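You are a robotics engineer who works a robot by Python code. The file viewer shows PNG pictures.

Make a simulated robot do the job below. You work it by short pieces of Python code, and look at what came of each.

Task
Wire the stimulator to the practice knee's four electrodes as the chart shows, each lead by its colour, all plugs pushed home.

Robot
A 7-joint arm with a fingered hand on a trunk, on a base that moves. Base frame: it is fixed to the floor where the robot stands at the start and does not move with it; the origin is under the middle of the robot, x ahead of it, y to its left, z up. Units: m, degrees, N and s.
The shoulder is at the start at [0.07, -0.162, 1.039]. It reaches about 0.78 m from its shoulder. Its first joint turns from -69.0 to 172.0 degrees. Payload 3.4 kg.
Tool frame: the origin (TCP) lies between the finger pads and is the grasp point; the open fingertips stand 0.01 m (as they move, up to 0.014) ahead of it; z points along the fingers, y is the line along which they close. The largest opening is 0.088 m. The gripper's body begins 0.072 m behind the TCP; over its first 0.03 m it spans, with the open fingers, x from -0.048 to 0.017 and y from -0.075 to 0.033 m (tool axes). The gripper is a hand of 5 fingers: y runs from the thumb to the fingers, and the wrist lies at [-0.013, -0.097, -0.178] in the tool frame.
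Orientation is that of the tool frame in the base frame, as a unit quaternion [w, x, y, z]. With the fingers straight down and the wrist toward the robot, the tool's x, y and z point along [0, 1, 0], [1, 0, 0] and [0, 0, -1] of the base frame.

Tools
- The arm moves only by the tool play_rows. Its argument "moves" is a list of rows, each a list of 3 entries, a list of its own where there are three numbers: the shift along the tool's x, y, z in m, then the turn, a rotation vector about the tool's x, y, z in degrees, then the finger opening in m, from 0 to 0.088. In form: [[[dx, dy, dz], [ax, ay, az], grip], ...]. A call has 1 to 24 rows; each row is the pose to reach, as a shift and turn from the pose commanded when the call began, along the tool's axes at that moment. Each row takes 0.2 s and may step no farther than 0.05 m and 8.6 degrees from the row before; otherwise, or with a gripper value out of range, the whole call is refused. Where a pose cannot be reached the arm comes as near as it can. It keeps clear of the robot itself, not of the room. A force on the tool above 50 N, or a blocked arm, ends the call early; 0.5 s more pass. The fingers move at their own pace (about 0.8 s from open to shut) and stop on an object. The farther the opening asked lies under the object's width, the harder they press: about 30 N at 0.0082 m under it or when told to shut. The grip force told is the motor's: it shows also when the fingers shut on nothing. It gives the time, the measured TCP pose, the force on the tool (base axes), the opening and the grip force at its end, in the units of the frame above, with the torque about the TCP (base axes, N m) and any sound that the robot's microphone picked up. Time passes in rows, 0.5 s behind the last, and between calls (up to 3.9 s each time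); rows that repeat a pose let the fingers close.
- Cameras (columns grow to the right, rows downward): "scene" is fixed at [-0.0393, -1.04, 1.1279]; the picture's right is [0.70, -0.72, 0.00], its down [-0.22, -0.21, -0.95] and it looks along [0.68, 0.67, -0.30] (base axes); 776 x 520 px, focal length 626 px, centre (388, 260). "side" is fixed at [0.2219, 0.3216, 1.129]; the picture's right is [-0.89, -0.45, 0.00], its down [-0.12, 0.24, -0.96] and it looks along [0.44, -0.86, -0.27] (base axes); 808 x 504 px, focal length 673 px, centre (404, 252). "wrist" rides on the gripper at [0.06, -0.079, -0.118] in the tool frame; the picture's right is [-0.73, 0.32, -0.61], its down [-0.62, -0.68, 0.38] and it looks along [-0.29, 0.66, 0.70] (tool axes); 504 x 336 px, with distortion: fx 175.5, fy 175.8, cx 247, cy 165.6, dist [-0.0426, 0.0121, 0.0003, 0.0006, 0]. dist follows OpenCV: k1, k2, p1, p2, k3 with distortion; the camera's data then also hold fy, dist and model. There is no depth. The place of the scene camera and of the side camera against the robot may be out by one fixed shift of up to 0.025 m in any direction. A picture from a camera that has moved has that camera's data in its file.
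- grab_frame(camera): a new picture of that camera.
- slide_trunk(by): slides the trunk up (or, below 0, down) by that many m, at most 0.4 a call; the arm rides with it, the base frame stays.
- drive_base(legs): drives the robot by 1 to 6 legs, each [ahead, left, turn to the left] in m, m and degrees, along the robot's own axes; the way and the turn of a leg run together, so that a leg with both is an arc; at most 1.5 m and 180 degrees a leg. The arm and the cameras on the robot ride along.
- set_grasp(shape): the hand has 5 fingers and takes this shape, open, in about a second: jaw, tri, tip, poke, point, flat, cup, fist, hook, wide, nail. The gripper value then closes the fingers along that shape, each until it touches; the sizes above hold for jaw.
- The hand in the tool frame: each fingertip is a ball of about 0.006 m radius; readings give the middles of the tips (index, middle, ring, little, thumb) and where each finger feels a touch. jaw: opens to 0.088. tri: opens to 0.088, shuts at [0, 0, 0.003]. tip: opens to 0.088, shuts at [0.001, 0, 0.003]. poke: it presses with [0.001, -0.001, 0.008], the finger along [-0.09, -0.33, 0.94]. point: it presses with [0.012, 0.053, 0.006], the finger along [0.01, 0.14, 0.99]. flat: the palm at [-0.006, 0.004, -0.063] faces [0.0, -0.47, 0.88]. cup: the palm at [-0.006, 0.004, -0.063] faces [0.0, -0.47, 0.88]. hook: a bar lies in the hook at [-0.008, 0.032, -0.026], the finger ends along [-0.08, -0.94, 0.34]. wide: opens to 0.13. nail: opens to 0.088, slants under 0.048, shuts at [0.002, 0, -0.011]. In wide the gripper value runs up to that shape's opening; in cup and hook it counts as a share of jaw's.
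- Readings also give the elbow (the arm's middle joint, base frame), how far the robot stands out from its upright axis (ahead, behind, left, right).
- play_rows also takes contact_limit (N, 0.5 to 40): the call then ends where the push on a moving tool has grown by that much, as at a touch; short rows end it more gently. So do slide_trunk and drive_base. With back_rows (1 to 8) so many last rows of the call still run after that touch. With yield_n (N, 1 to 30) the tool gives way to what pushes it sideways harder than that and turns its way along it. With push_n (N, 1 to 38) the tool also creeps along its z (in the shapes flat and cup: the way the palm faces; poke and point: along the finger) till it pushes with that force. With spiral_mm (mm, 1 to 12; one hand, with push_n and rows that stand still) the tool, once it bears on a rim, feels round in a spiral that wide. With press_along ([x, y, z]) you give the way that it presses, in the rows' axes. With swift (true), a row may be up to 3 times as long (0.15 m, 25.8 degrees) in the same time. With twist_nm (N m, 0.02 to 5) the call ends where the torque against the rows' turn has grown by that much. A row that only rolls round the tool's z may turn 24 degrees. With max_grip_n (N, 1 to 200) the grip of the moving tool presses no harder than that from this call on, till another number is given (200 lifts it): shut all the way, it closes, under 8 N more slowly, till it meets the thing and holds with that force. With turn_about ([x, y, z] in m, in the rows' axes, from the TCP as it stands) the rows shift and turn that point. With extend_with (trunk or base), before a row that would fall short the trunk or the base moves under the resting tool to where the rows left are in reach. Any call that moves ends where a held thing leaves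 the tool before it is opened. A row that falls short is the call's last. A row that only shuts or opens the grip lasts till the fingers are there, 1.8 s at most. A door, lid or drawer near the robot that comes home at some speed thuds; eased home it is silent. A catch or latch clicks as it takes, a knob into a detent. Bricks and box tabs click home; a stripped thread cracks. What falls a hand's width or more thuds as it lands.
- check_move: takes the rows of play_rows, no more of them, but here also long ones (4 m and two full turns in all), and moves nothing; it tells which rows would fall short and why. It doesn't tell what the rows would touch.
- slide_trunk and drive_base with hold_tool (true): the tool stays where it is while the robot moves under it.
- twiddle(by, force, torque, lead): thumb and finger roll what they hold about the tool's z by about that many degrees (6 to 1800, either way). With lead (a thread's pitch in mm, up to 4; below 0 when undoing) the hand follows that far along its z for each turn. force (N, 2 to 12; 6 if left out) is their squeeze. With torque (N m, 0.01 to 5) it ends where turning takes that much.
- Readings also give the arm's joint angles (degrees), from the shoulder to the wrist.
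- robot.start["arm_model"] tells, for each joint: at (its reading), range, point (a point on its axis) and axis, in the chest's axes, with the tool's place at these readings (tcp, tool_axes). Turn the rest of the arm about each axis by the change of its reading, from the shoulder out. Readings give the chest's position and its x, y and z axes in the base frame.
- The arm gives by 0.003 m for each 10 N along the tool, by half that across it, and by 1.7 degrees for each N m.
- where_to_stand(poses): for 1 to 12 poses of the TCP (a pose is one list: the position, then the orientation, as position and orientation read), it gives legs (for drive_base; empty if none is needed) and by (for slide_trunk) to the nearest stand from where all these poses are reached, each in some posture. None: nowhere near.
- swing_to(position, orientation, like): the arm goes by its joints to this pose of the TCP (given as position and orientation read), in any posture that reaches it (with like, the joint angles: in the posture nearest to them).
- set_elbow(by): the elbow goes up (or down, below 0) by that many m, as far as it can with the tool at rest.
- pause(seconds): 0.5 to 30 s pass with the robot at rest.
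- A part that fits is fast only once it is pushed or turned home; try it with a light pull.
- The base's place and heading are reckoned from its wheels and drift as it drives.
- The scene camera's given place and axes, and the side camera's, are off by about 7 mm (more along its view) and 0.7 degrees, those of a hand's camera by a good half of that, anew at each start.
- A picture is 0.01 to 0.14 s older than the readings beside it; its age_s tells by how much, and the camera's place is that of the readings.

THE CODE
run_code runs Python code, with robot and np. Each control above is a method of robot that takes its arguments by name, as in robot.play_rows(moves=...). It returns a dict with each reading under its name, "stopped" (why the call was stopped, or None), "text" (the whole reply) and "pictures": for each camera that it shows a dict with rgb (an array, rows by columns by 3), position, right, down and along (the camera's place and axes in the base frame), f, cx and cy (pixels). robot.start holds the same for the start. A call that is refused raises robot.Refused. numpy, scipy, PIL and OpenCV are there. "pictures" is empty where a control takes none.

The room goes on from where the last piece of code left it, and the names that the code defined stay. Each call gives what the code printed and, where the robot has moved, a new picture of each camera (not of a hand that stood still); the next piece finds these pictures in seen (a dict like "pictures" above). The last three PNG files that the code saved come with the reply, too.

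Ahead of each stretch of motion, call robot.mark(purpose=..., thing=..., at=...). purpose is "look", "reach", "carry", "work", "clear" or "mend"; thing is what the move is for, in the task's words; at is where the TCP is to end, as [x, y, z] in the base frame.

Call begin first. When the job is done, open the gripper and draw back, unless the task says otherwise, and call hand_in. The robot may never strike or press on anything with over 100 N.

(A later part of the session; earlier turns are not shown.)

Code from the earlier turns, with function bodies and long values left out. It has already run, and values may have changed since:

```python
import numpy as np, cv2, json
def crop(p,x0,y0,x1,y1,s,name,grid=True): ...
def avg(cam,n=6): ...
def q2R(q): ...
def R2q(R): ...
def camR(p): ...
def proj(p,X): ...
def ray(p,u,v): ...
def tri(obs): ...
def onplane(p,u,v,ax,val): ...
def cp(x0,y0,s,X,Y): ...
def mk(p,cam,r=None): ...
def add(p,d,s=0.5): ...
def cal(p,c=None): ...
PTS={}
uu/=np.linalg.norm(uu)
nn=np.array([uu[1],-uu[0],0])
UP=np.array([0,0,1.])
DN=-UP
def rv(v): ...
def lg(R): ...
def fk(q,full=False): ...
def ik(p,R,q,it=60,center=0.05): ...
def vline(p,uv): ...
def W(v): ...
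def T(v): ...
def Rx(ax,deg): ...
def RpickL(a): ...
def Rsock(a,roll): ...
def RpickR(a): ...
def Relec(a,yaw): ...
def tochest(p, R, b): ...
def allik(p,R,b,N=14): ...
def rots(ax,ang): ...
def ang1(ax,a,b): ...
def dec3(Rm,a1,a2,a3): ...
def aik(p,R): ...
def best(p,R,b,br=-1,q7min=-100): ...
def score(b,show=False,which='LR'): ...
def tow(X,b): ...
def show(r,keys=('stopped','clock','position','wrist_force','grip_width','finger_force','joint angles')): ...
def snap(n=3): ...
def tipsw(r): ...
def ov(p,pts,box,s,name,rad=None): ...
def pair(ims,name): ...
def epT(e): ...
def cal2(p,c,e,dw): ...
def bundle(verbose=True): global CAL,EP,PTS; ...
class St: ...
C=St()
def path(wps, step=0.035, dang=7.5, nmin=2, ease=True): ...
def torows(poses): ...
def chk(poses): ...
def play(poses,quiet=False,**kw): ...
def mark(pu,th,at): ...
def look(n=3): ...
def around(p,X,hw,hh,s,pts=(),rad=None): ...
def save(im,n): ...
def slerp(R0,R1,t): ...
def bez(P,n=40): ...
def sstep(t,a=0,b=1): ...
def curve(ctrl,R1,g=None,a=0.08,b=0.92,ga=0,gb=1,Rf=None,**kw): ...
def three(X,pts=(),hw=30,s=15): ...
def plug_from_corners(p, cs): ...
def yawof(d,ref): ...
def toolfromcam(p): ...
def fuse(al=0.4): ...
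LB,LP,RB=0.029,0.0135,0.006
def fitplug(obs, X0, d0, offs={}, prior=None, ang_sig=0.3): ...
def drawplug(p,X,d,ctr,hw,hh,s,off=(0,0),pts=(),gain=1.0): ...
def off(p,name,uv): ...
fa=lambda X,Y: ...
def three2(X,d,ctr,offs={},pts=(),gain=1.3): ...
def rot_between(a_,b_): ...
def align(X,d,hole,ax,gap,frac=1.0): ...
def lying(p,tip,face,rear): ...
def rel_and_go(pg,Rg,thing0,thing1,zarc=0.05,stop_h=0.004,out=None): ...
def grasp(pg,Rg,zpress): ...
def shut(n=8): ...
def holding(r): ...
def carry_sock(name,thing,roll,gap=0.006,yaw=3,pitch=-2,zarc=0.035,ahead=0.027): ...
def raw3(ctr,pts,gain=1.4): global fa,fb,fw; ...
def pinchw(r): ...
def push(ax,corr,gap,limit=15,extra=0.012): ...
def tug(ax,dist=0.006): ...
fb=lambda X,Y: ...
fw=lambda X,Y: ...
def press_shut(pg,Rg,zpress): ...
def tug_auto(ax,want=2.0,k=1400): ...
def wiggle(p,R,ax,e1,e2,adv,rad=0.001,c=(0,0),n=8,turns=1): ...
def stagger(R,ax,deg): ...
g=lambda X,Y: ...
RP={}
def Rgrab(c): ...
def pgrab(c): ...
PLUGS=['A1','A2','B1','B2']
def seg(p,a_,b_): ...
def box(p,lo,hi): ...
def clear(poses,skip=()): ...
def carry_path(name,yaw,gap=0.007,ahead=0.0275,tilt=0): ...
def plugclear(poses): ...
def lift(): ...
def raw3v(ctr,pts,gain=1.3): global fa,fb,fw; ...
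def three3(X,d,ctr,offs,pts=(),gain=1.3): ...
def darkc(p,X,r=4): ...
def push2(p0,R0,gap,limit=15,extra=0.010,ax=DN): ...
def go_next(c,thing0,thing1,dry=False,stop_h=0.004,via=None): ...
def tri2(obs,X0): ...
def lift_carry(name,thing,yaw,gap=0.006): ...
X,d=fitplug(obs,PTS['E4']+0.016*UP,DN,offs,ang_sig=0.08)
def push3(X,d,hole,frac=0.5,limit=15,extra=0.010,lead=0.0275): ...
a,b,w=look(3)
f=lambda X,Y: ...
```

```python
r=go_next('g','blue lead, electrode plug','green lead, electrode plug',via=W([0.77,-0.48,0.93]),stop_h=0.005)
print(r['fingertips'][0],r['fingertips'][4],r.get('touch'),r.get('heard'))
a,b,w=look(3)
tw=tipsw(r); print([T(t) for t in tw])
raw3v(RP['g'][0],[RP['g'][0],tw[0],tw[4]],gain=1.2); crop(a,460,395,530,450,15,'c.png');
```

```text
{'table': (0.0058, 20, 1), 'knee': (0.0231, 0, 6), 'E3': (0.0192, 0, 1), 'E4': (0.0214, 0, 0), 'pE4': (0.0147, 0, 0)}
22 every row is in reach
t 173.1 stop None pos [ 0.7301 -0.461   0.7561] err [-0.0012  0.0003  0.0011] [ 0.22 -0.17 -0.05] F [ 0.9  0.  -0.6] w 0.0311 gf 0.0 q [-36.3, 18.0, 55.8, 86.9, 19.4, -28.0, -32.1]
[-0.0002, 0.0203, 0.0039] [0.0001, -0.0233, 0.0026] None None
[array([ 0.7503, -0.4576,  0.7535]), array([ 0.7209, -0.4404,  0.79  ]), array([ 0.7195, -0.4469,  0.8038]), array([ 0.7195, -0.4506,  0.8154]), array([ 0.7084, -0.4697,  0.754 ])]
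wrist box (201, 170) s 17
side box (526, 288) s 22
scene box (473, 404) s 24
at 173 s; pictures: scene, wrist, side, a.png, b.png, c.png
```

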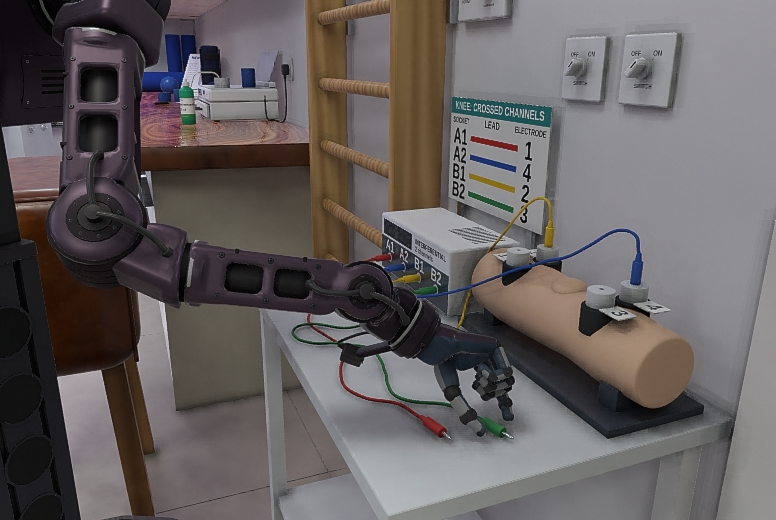

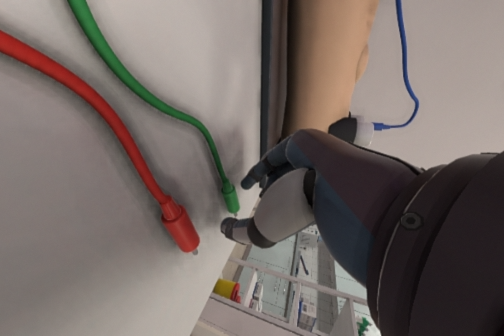

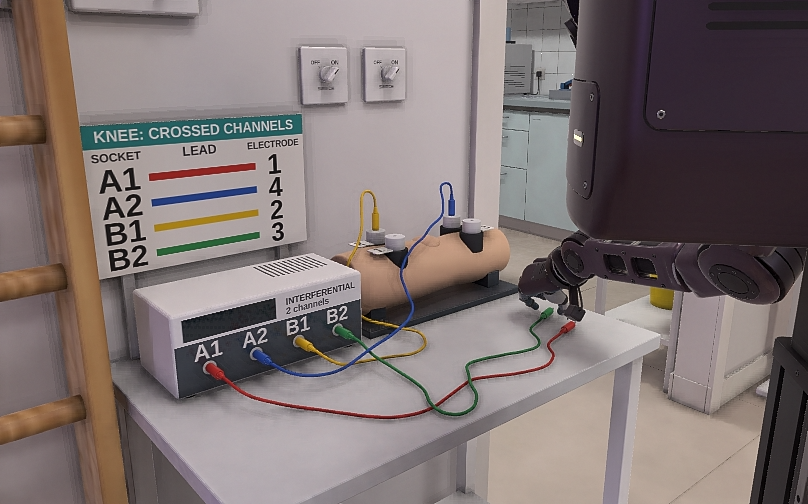

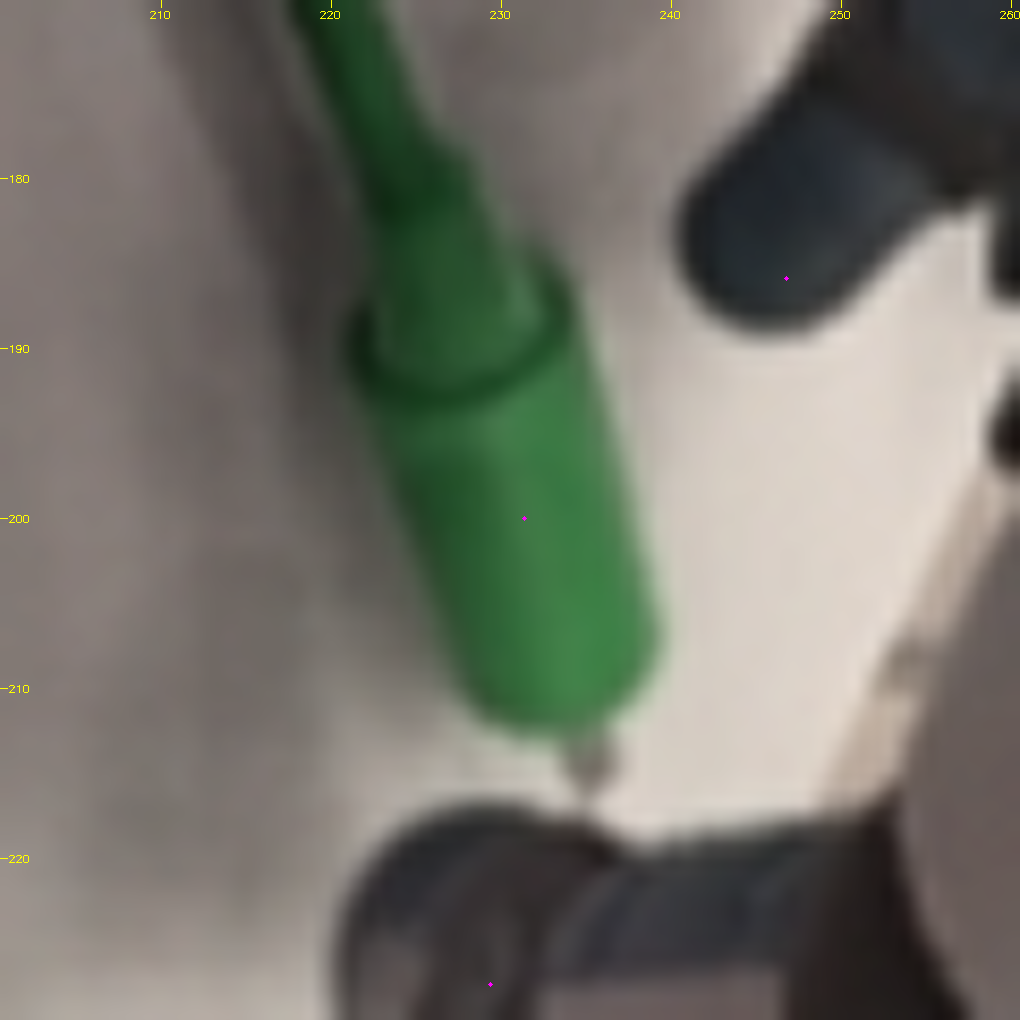

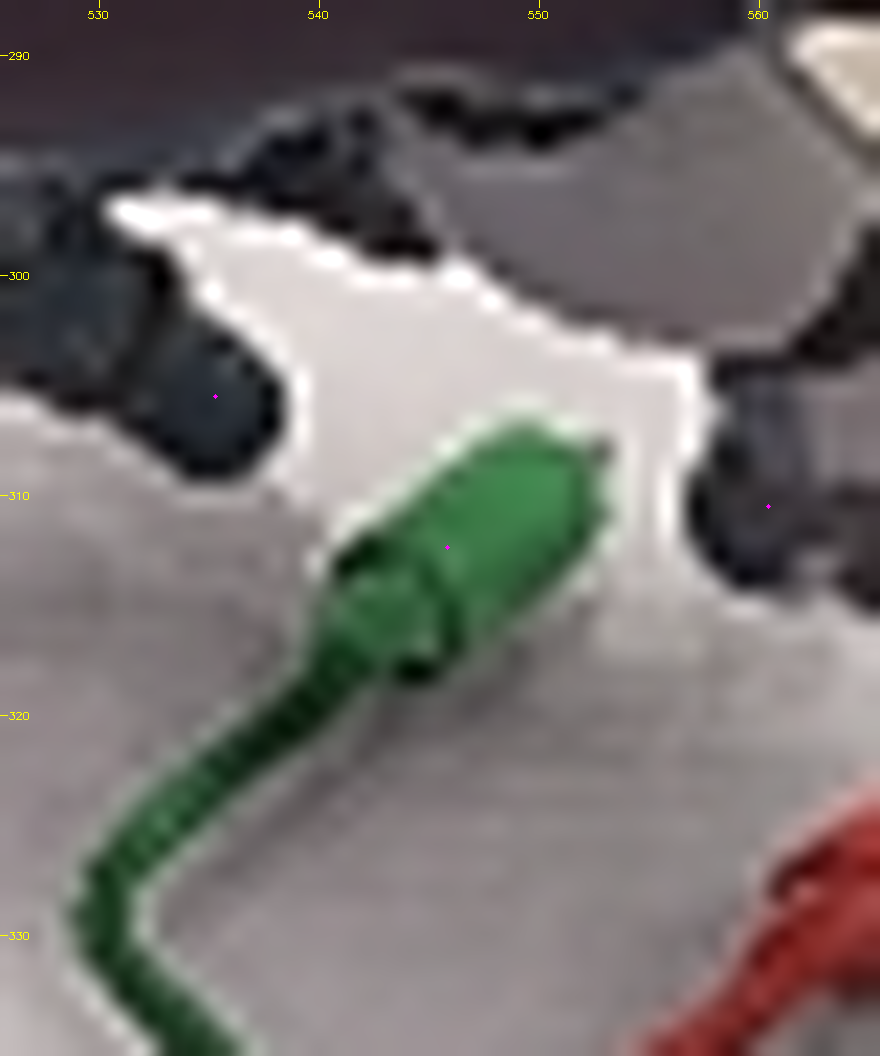

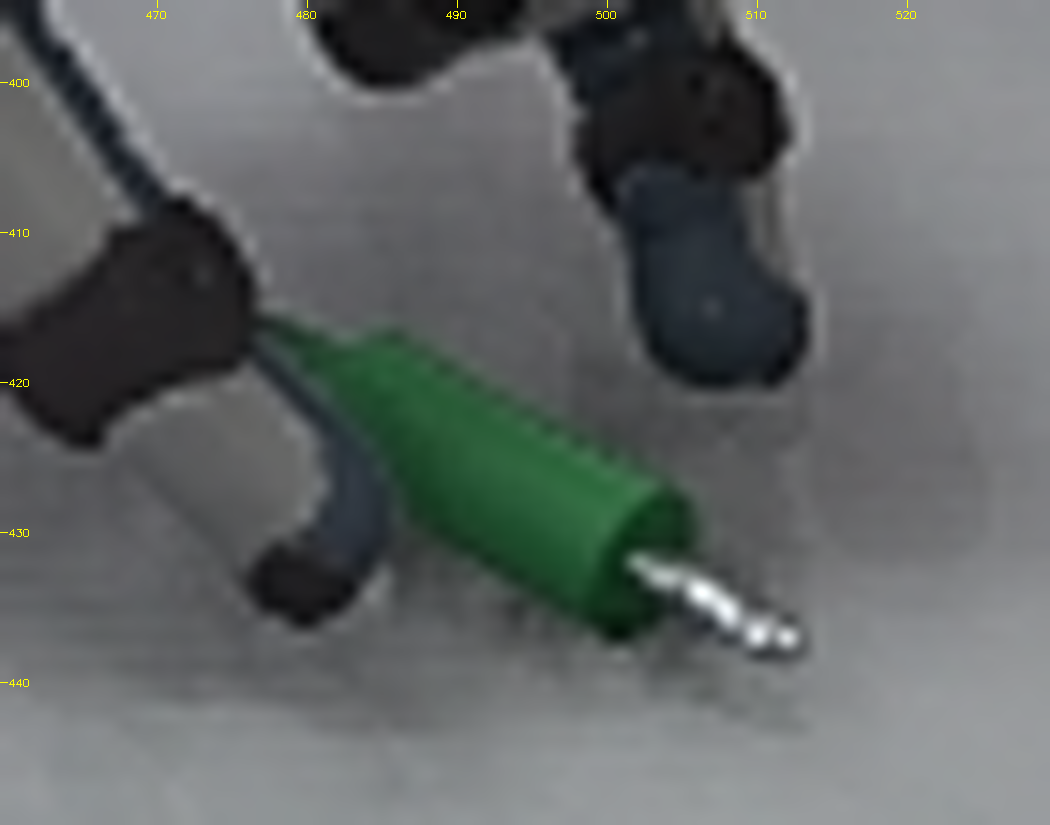

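```python
f=lambda X,Y:cp(460,395,15,X,Y)
I,res=tri2([(a,f(716,310)),(b,fb(212,408))],tw[0]); print(T(I),res,'cmd',T(C.p+C.R@np.array([0.0005,0.0215,0.0035])))
Th,res=tri2([(a,f(305,520)),(b,fb(768,508))],tw[4]); print(T(Th),res,'cmd',T(C.p+C.R@np.array([0.0,-0.022,0.0025])))
print('mid',T((I+Th)/2),'plug',T(RP['g'][0]), 'in tool',C.R.T@(RP['g'][0]-0.001*nn-(I+Th)/2))
```

```text
[ 0.7514 -0.4583  0.7524] [-0.1  0.1 -0.1 -0.2] cmd [ 0.7524 -0.4568  0.7521]
[ 0.7089 -0.4712  0.7527] [ 0.2 -0.2  0.2  0.4] cmd [ 0.7109 -0.4697  0.7532]
mid [ 0.7302 -0.4647  0.7526] plug [ 0.7316 -0.4623  0.7457] in tool [0.0063 0.0012 0.0035]
at 173 s; pictures: none, as the robot has not moved
```

```python
Rg=Rgrab('g'); pg=pgrab('g')+0.0005*nn+0.0015*uu
mark('reach','green lead, electrode plug',pg)
r=press_shut(pg,Rg,0.7470)
a,b,w=look(2); raw3v(RP['g'][0],[RP['g'][0]],gain=1.2); crop(a,465,400,525,450,17,'c.png');
```

```text
t 174.0 stop None pos [ 0.7306 -0.4582  0.7496] err [-0.0012  0.0017  0.0026] [ 0.14 -0.25  0.05] F [0.6 0.3 3.9] w 0.026 gf 0.1 q [-35.4, 17.8, 55.3, 85.4, 18.8, -26.8, -32.3]
t 174.8 stop None pos [ 0.7305 -0.4576  0.75  ] err [-0.0014  0.0023  0.003 ] [ 0.26 -0.26  0.16] F [ 1.3 -0.4  3.6] w 0.0065 gf 0.1 q [-35.4, 17.9, 55.3, 85.5, 18.8, -26.8, -32.3]
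[-0.0003, 0.0121, 0.0053] [-0.0001, -0.0128, 0.0031] [[0.0019, 0.0147, 0.0115], None, None, None, [0.0024, -0.0137, 0.0098]]
wrist box (209, 175) s 17
side box (526, 288) s 22
scene box (473, 404) s 24
at 175 s; pictures: scene, wrist, side, a.png, b.png, c.png
```

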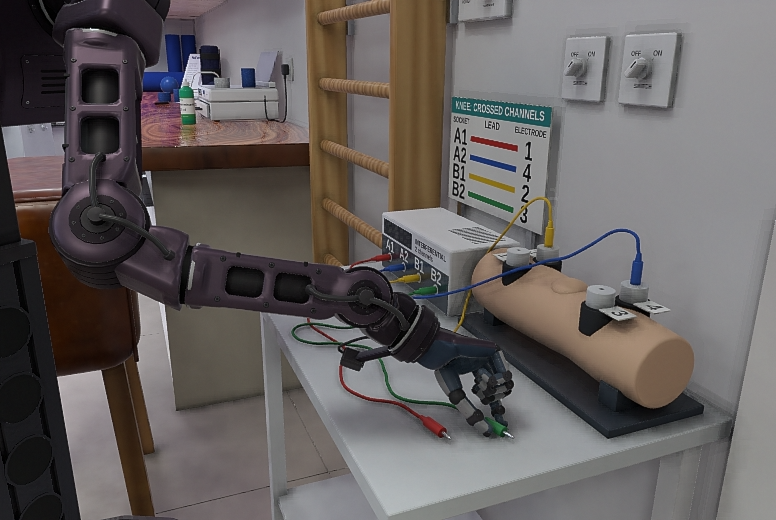

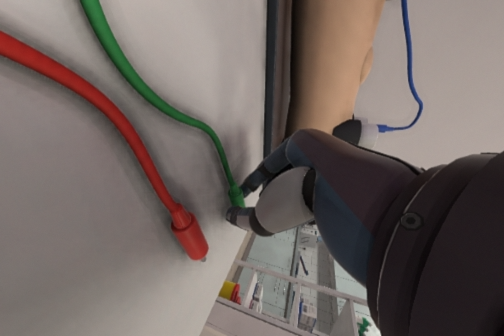

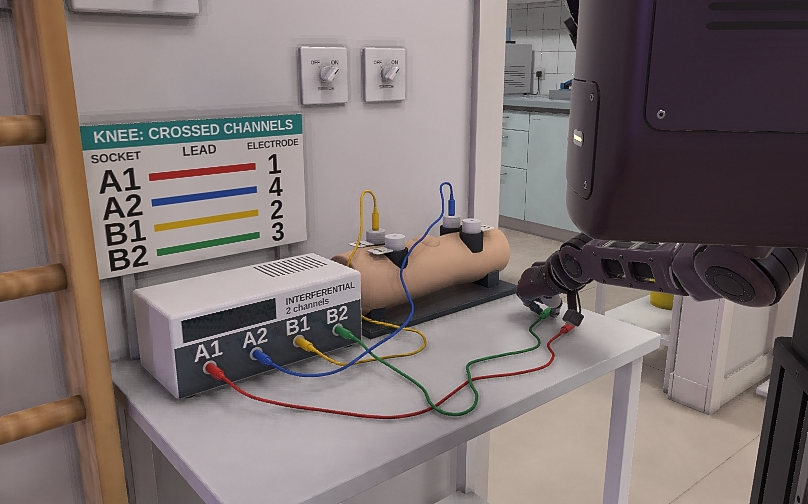

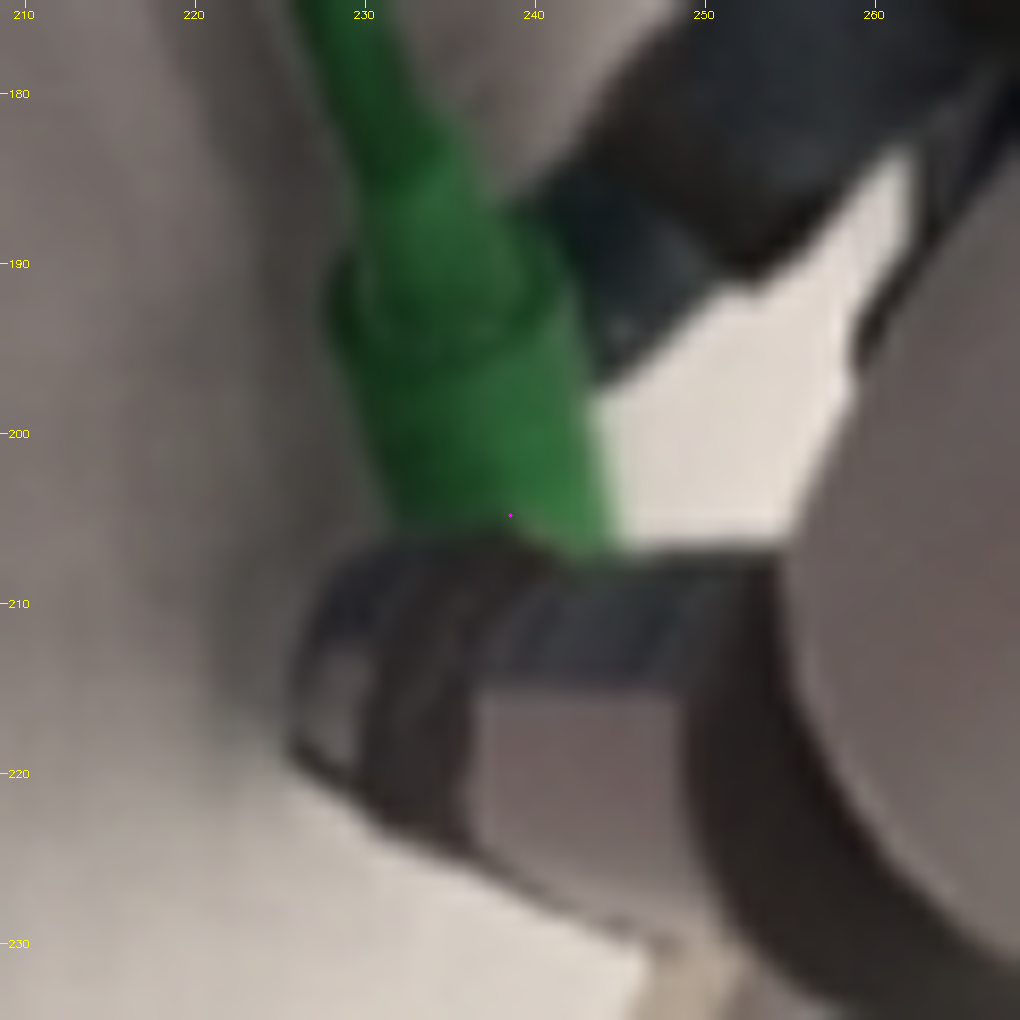

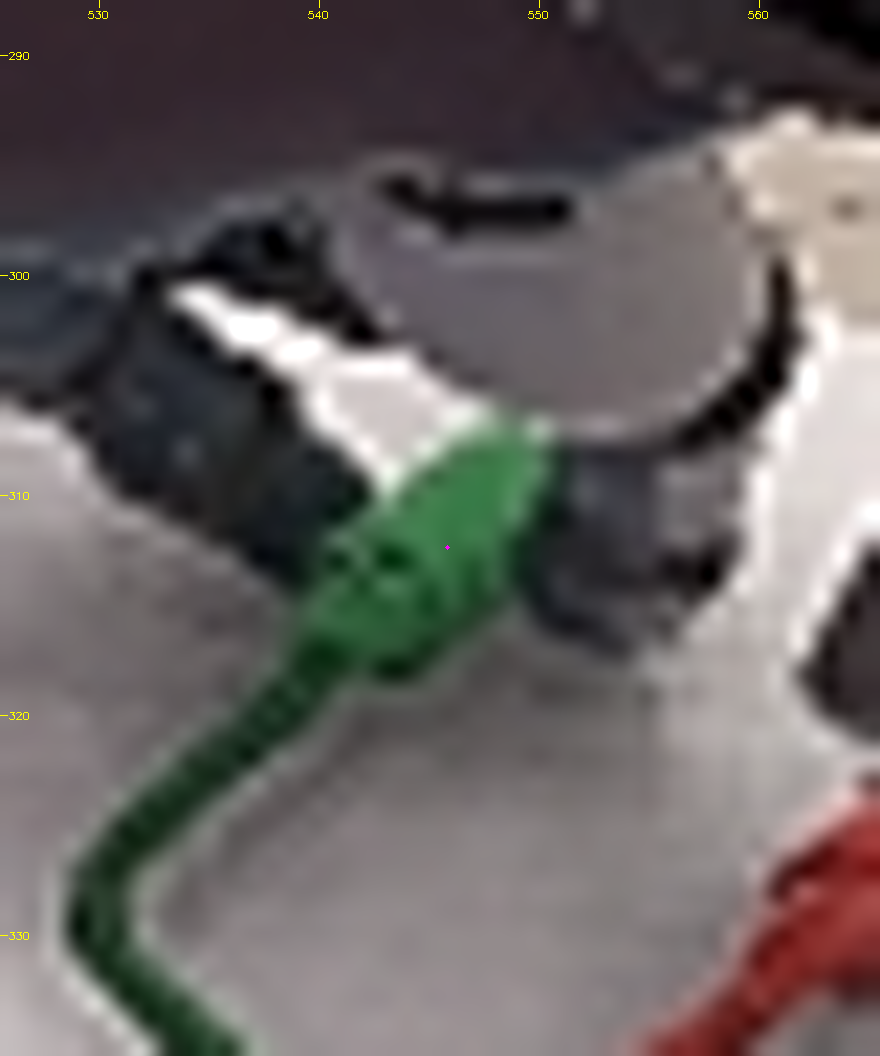

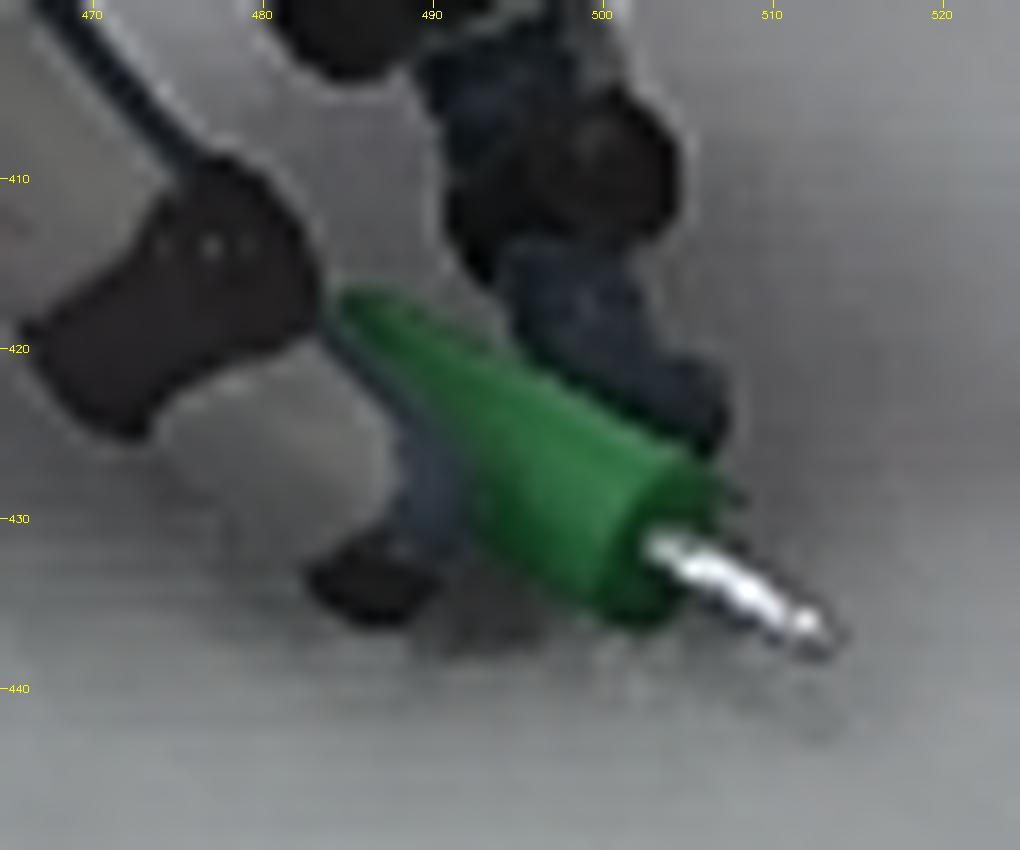

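```python
def lift_carry(name,thing,yaw,gap=0.006,tilt=0):
    Cp=C.p.copy(); C.p=Cp+0.02*UP
    s2,ph,Re=carry_path(name,yaw,gap=gap,tilt=tilt); C.p=Cp
    m=clear(s2+[(ph-0.022*UP,Re,0)]); plugclear(s2); t=chk(s2+[(ph-0.022*UP,Rx(Re[:,1],0)@Re,0)])
    if m<0.003 or not t.startswith('every row'): return None
    mark('carry',thing,ph)
    r=lift(); tt=r['touch']
    if holding(r) and abs(tt[0][2]-tt[4][2])<0.003 and abs(tt[0][0]-tt[4][0])<0.003:
        s2,ph,Re=carry_path(name,yaw,gap=gap,tilt=tilt)
        r=play(s2,max_grip_n=24); print(r['fingertips'][0],r['fingertips'][4],r.get('touch')); fuse(0.3)
    return r
r=lift_carry('E3','green lead, electrode plug',-40,tilt=-3)
a,b,w=look(4)
raw3v(PTS['E3']+0.018*UP,[PTS['E3'],pinchw(C.r)])
```

```text
{'knee': (0.0233, 18, 0), 'E3': (0.0056, 18, 1), 'E4': (0.0194, 18, 0), 'pE4': (0.0245, 17, 0)}
0.118 0.115 0.113 0.112 0.111 0.109 0.106 0.097 0.087 0.078 0.069 0.06 0.051 0.043 0.037 0.031 0.016 0.006 
19 every row is in reach
fingertips at the last pose, as now bent (base frame): [[0.643, -0.763, 0.888], [0.602, -0.768, 0.911], [0.588, -0.771, 0.904], [0.578, -0.775, 0.901], [0.631, -0.743, 0.889]]
t 176.5 stop None pos [ 0.7316 -0.4602  0.7681] err [-0.0003 -0.0003  0.0011] [ 0.13 -0.01 -0.04] F [-0.6  0.1 -0.6] w 0.0058 gf 4.1 q [-37.3, 18.3, 56.5, 89.4, 19.7, -30.3, -31.4]
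[0.0002, 0.0089, 0.0044] [0.0001, -0.0115, 0.0015] [[0.001, 0.0051, 0.0038], None, None, None, [-0.0003, -0.0068, 0.0022]]
t 180.6 stop None pos [ 0.8829 -0.4407  0.912 ] err [ 0.     -0.0008 -0.0008] [-0.02  0.02  0.03] F [ 0.3 -0.3  0.5] w 0.0032 gf 10.8 q [-17.2, 42.5, 79.7, 61.2, 66.8, -56.6, 12.2]
[0.0002, 0.0089, 0.0044] [0.0049, -0.0103, 0.0024] [[0.001, 0.0066, 0.0041], None, None, None, [0.0044, -0.0058, 0.0033]]
wrist box (211, 183) s 17
side box (451, 186) s 22
scene box (583, 252) s 24
at 181 s; pictures: scene, wrist, side, a.png, b.png, c.png
```

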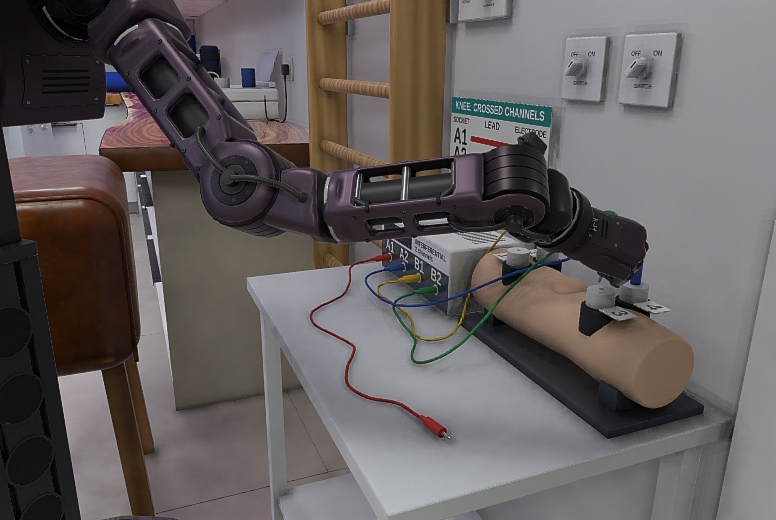

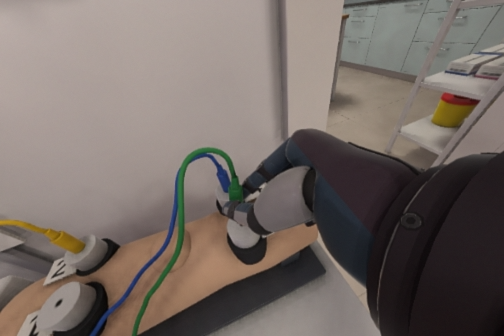

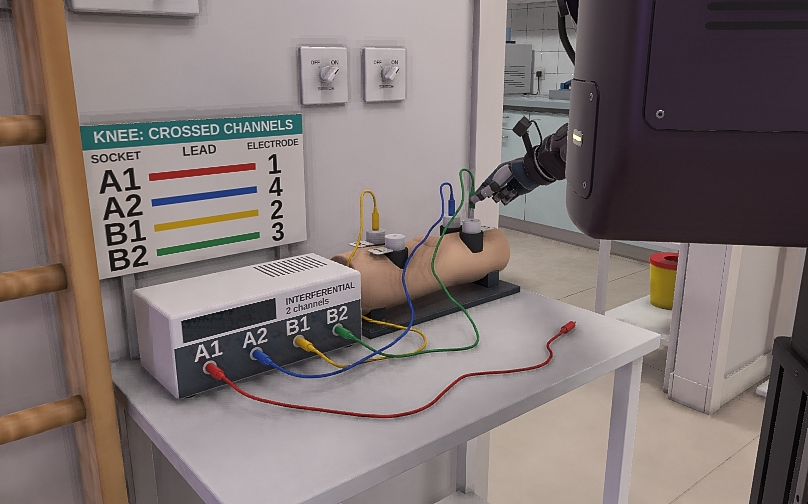

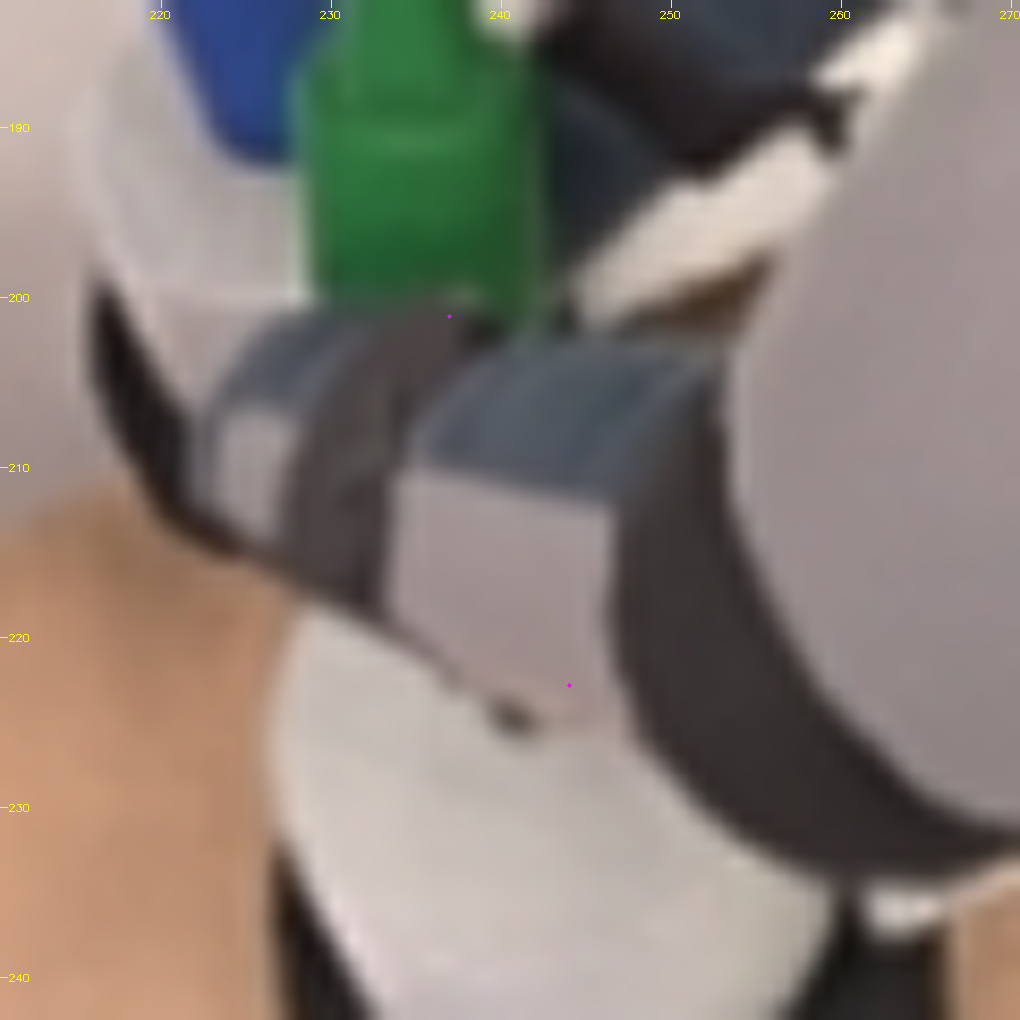

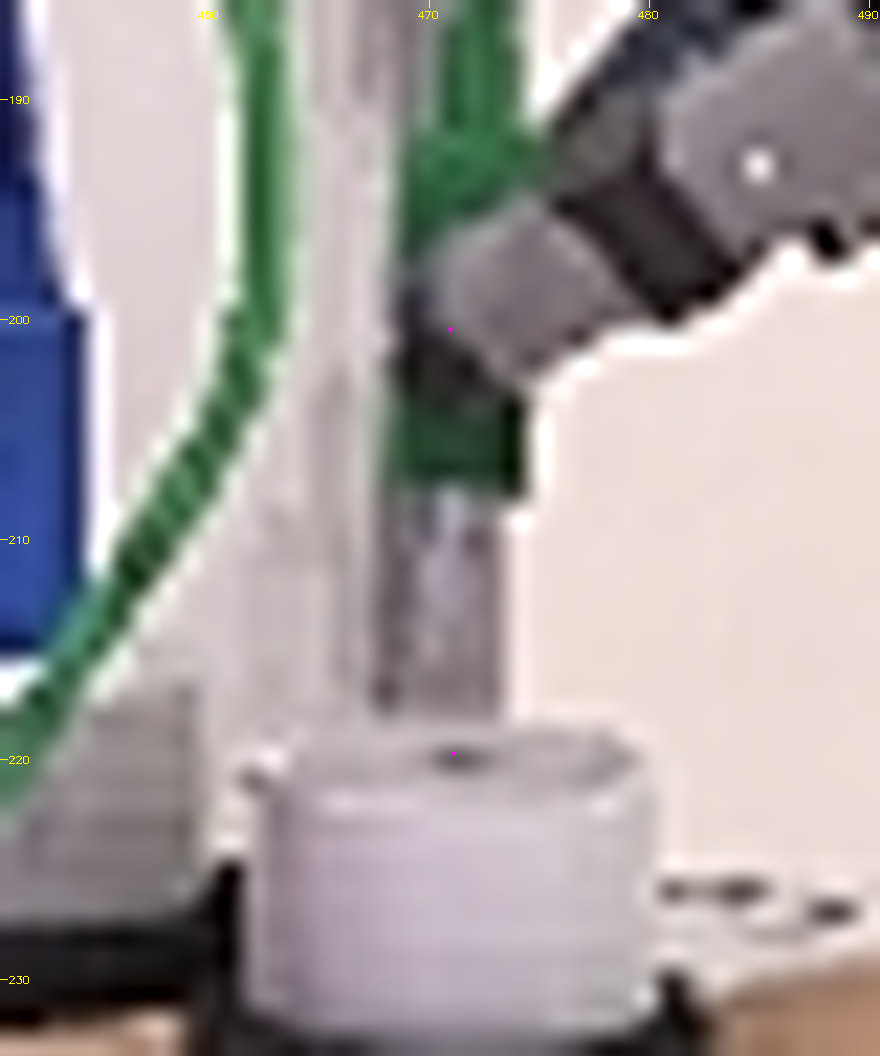

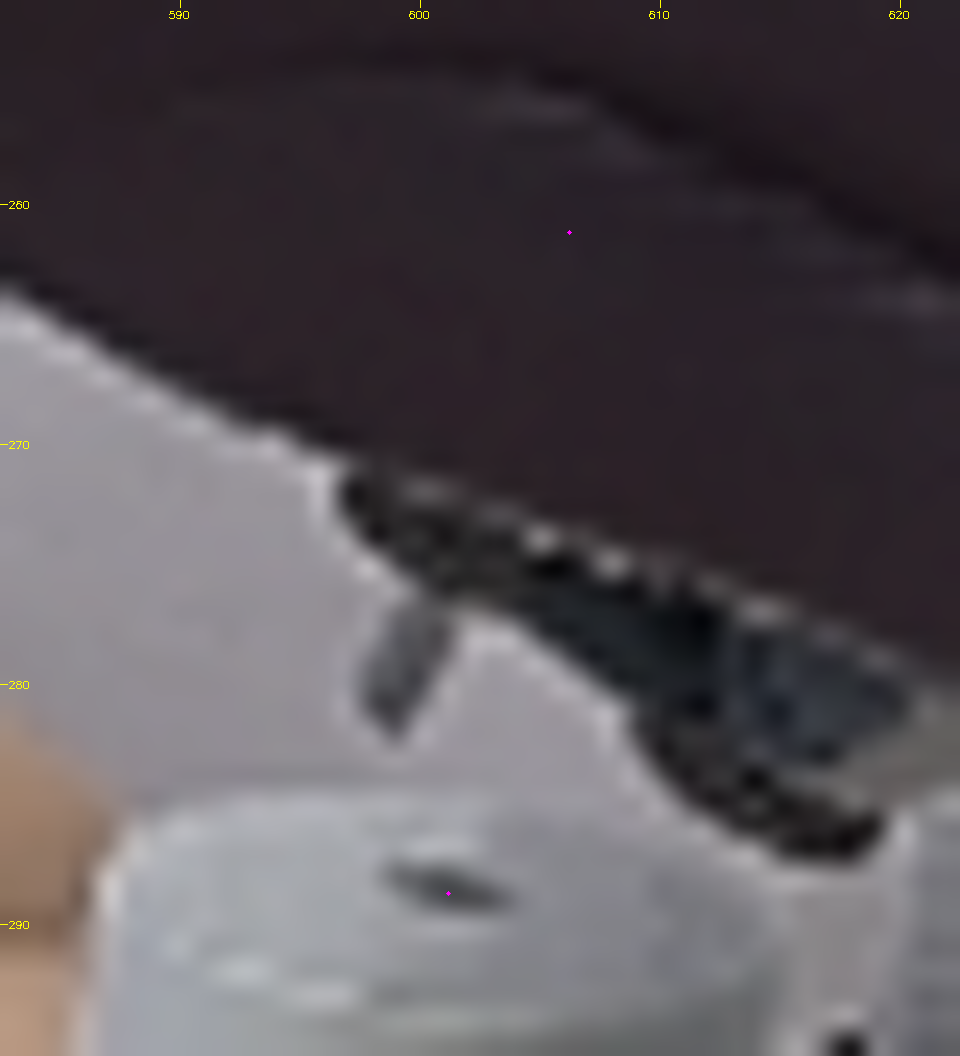

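```python
offs={'wrist':off(w,'E3',fw(524,708)),'side':off(b,'E3',fb(457,760)),'scene':off(a,'E3',fa(447,888))}; print(offs,off(w,'E1',darkc(w,PTS['E1'])))
obs=[(b,0,fb(456,484),0.4),(b,'line',fb(480,40),0.4),(b,-LB,fb(472,148),0.6),(b,'edge',fb(526,450),0.4),
     (a,LP,fa(384,742),0.4),(a,'line',fa(426,618),0.3),
     (w,-LB,fw(418,85),0.7),(w,'edge',fw(298,130),0.6),(w,'edge',fw(310,280),0.6),(w,'edge',fw(543,130),0.6),(w,'edge',fw(548,300),0.6)]
X,d=fitplug(obs,PTS['E3']+0.021*UP,DN,offs)
print('tip-hole',T(X+LP*d-PTS['E3']),'d',T(d),np.degrees(np.arccos(-d[2])),'pinch-face',T(pinchw(C.r)-X))
print('tool frame', C.R.T@(X-C.p), C.R.T@d)
three3(X,d,PTS['E3']+0.025*UP,offs)
```

```text
{'wrist': array([-2.6707,  1.3445]), 'side': array([0.1609, 0.3127]), 'scene': array([-0.0594, -0.1933])} [-3.1128  0.4122]
res [-0.   2.7  0.3  0.3 -0.8 -1.2 -0.1 -1.4  0.6 -0.3 -0.5 -0.2 -0.1  0.3  0.1] sig [0.0005 0.0003 0.0004 0.0222 0.0184]
tip-hole [-0.002   0.0035  0.0073] d [-0.1652  0.2056 -0.9646] 15.29432101717064 pinch-face [ 0.0019 -0.0012  0.0132]
tool frame [-0.0083 -0.0014  0.012 ] [-0.7058 -0.2587  0.6595]
wrist box (207, 173) s 14
side box (452, 180) s 20
scene box (584, 244) s 20
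at 181 s; pictures: a.png, b.png, c.png
```

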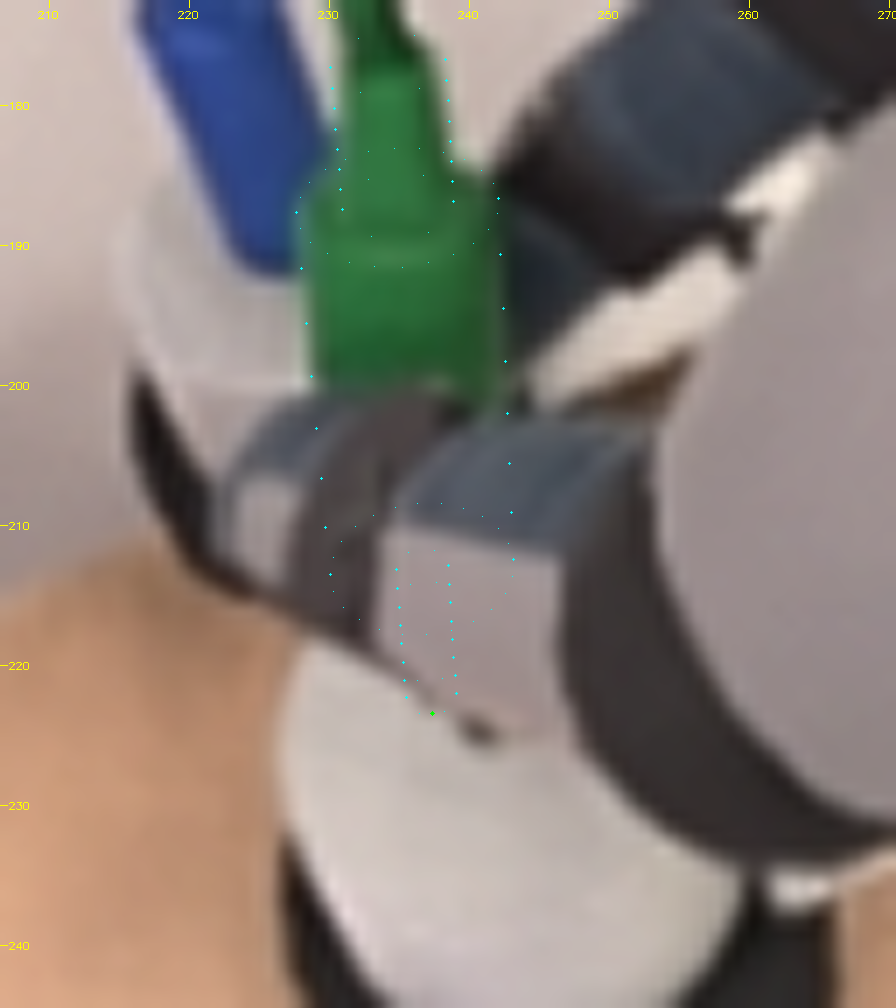

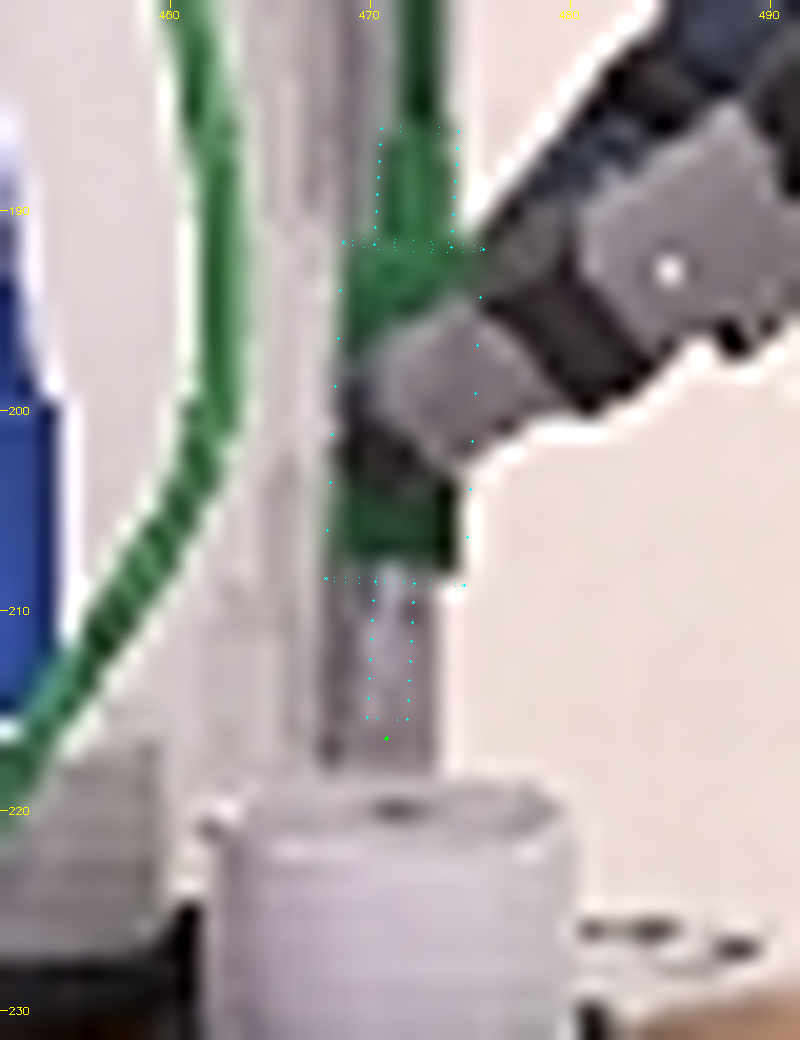

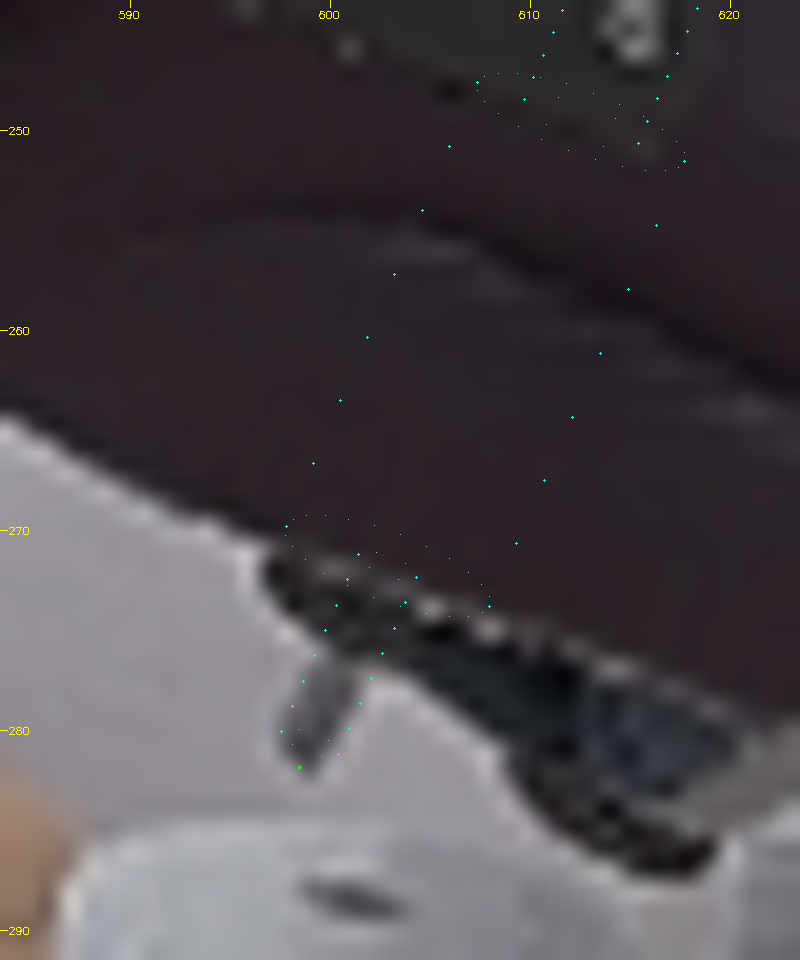

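```python
p1,R1=align(X,d,PTS['E3'],DN,0.003,frac=0.9)
print(T(p1-C.p)); m=clear([(p1,R1,0),(p1-0.018*UP,R1,0)]); t=chk([(p1,R1,0),(p1-0.025*UP,R1,0)])
if m>0.002 and t.startswith('every'):
    mark('carry','green lead, electrode plug',p1)
    r=play(path([(p1,R1,0.0)],nmin=3,ease=False,dang=5)); print(r['fingertips'][0],r['fingertips'][4],r.get('touch'))
    a,b,w=look(4)
    raw3v(PTS['E3']+0.016*UP,[PTS['E3']])
```

```text
[-0.0022  0.0017 -0.0037]
{'knee': (0.0278, 1, 1), 'E3': (0.003, 1, 1), 'E4': (0.0231, 1, 0), 'pE4': (0.026, 0, 0)}
2 every row is in reach
fingertips at the last pose, as now bent (base frame): [[0.641, -0.759, 0.884], [0.593, -0.763, 0.911], [0.58, -0.769, 0.905], [0.572, -0.774, 0.9], [0.633, -0.741, 0.884]]
t 182.2 stop None pos [ 0.8806 -0.4368  0.9089] err [-0.      0.0015  0.0001] [0.35 0.02 0.01] F [-0.6  0.2  0.4] w 0.0032 gf 11.3 q [-15.5, 35.9, 80.1, 68.2, 67.7, -48.2, 0.9]
[0.0002, 0.0089, 0.0044] [0.0015, -0.0099, 0.002] [[0.0009, 0.006, 0.0042], None, None, None, [0.0016, -0.0058, 0.0029]]
wrist box (210, 183) s 17
side box (451, 187) s 22
scene box (583, 254) s 24
at 182 s; pictures: scene, wrist, side, a.png, b.png, c.png
```

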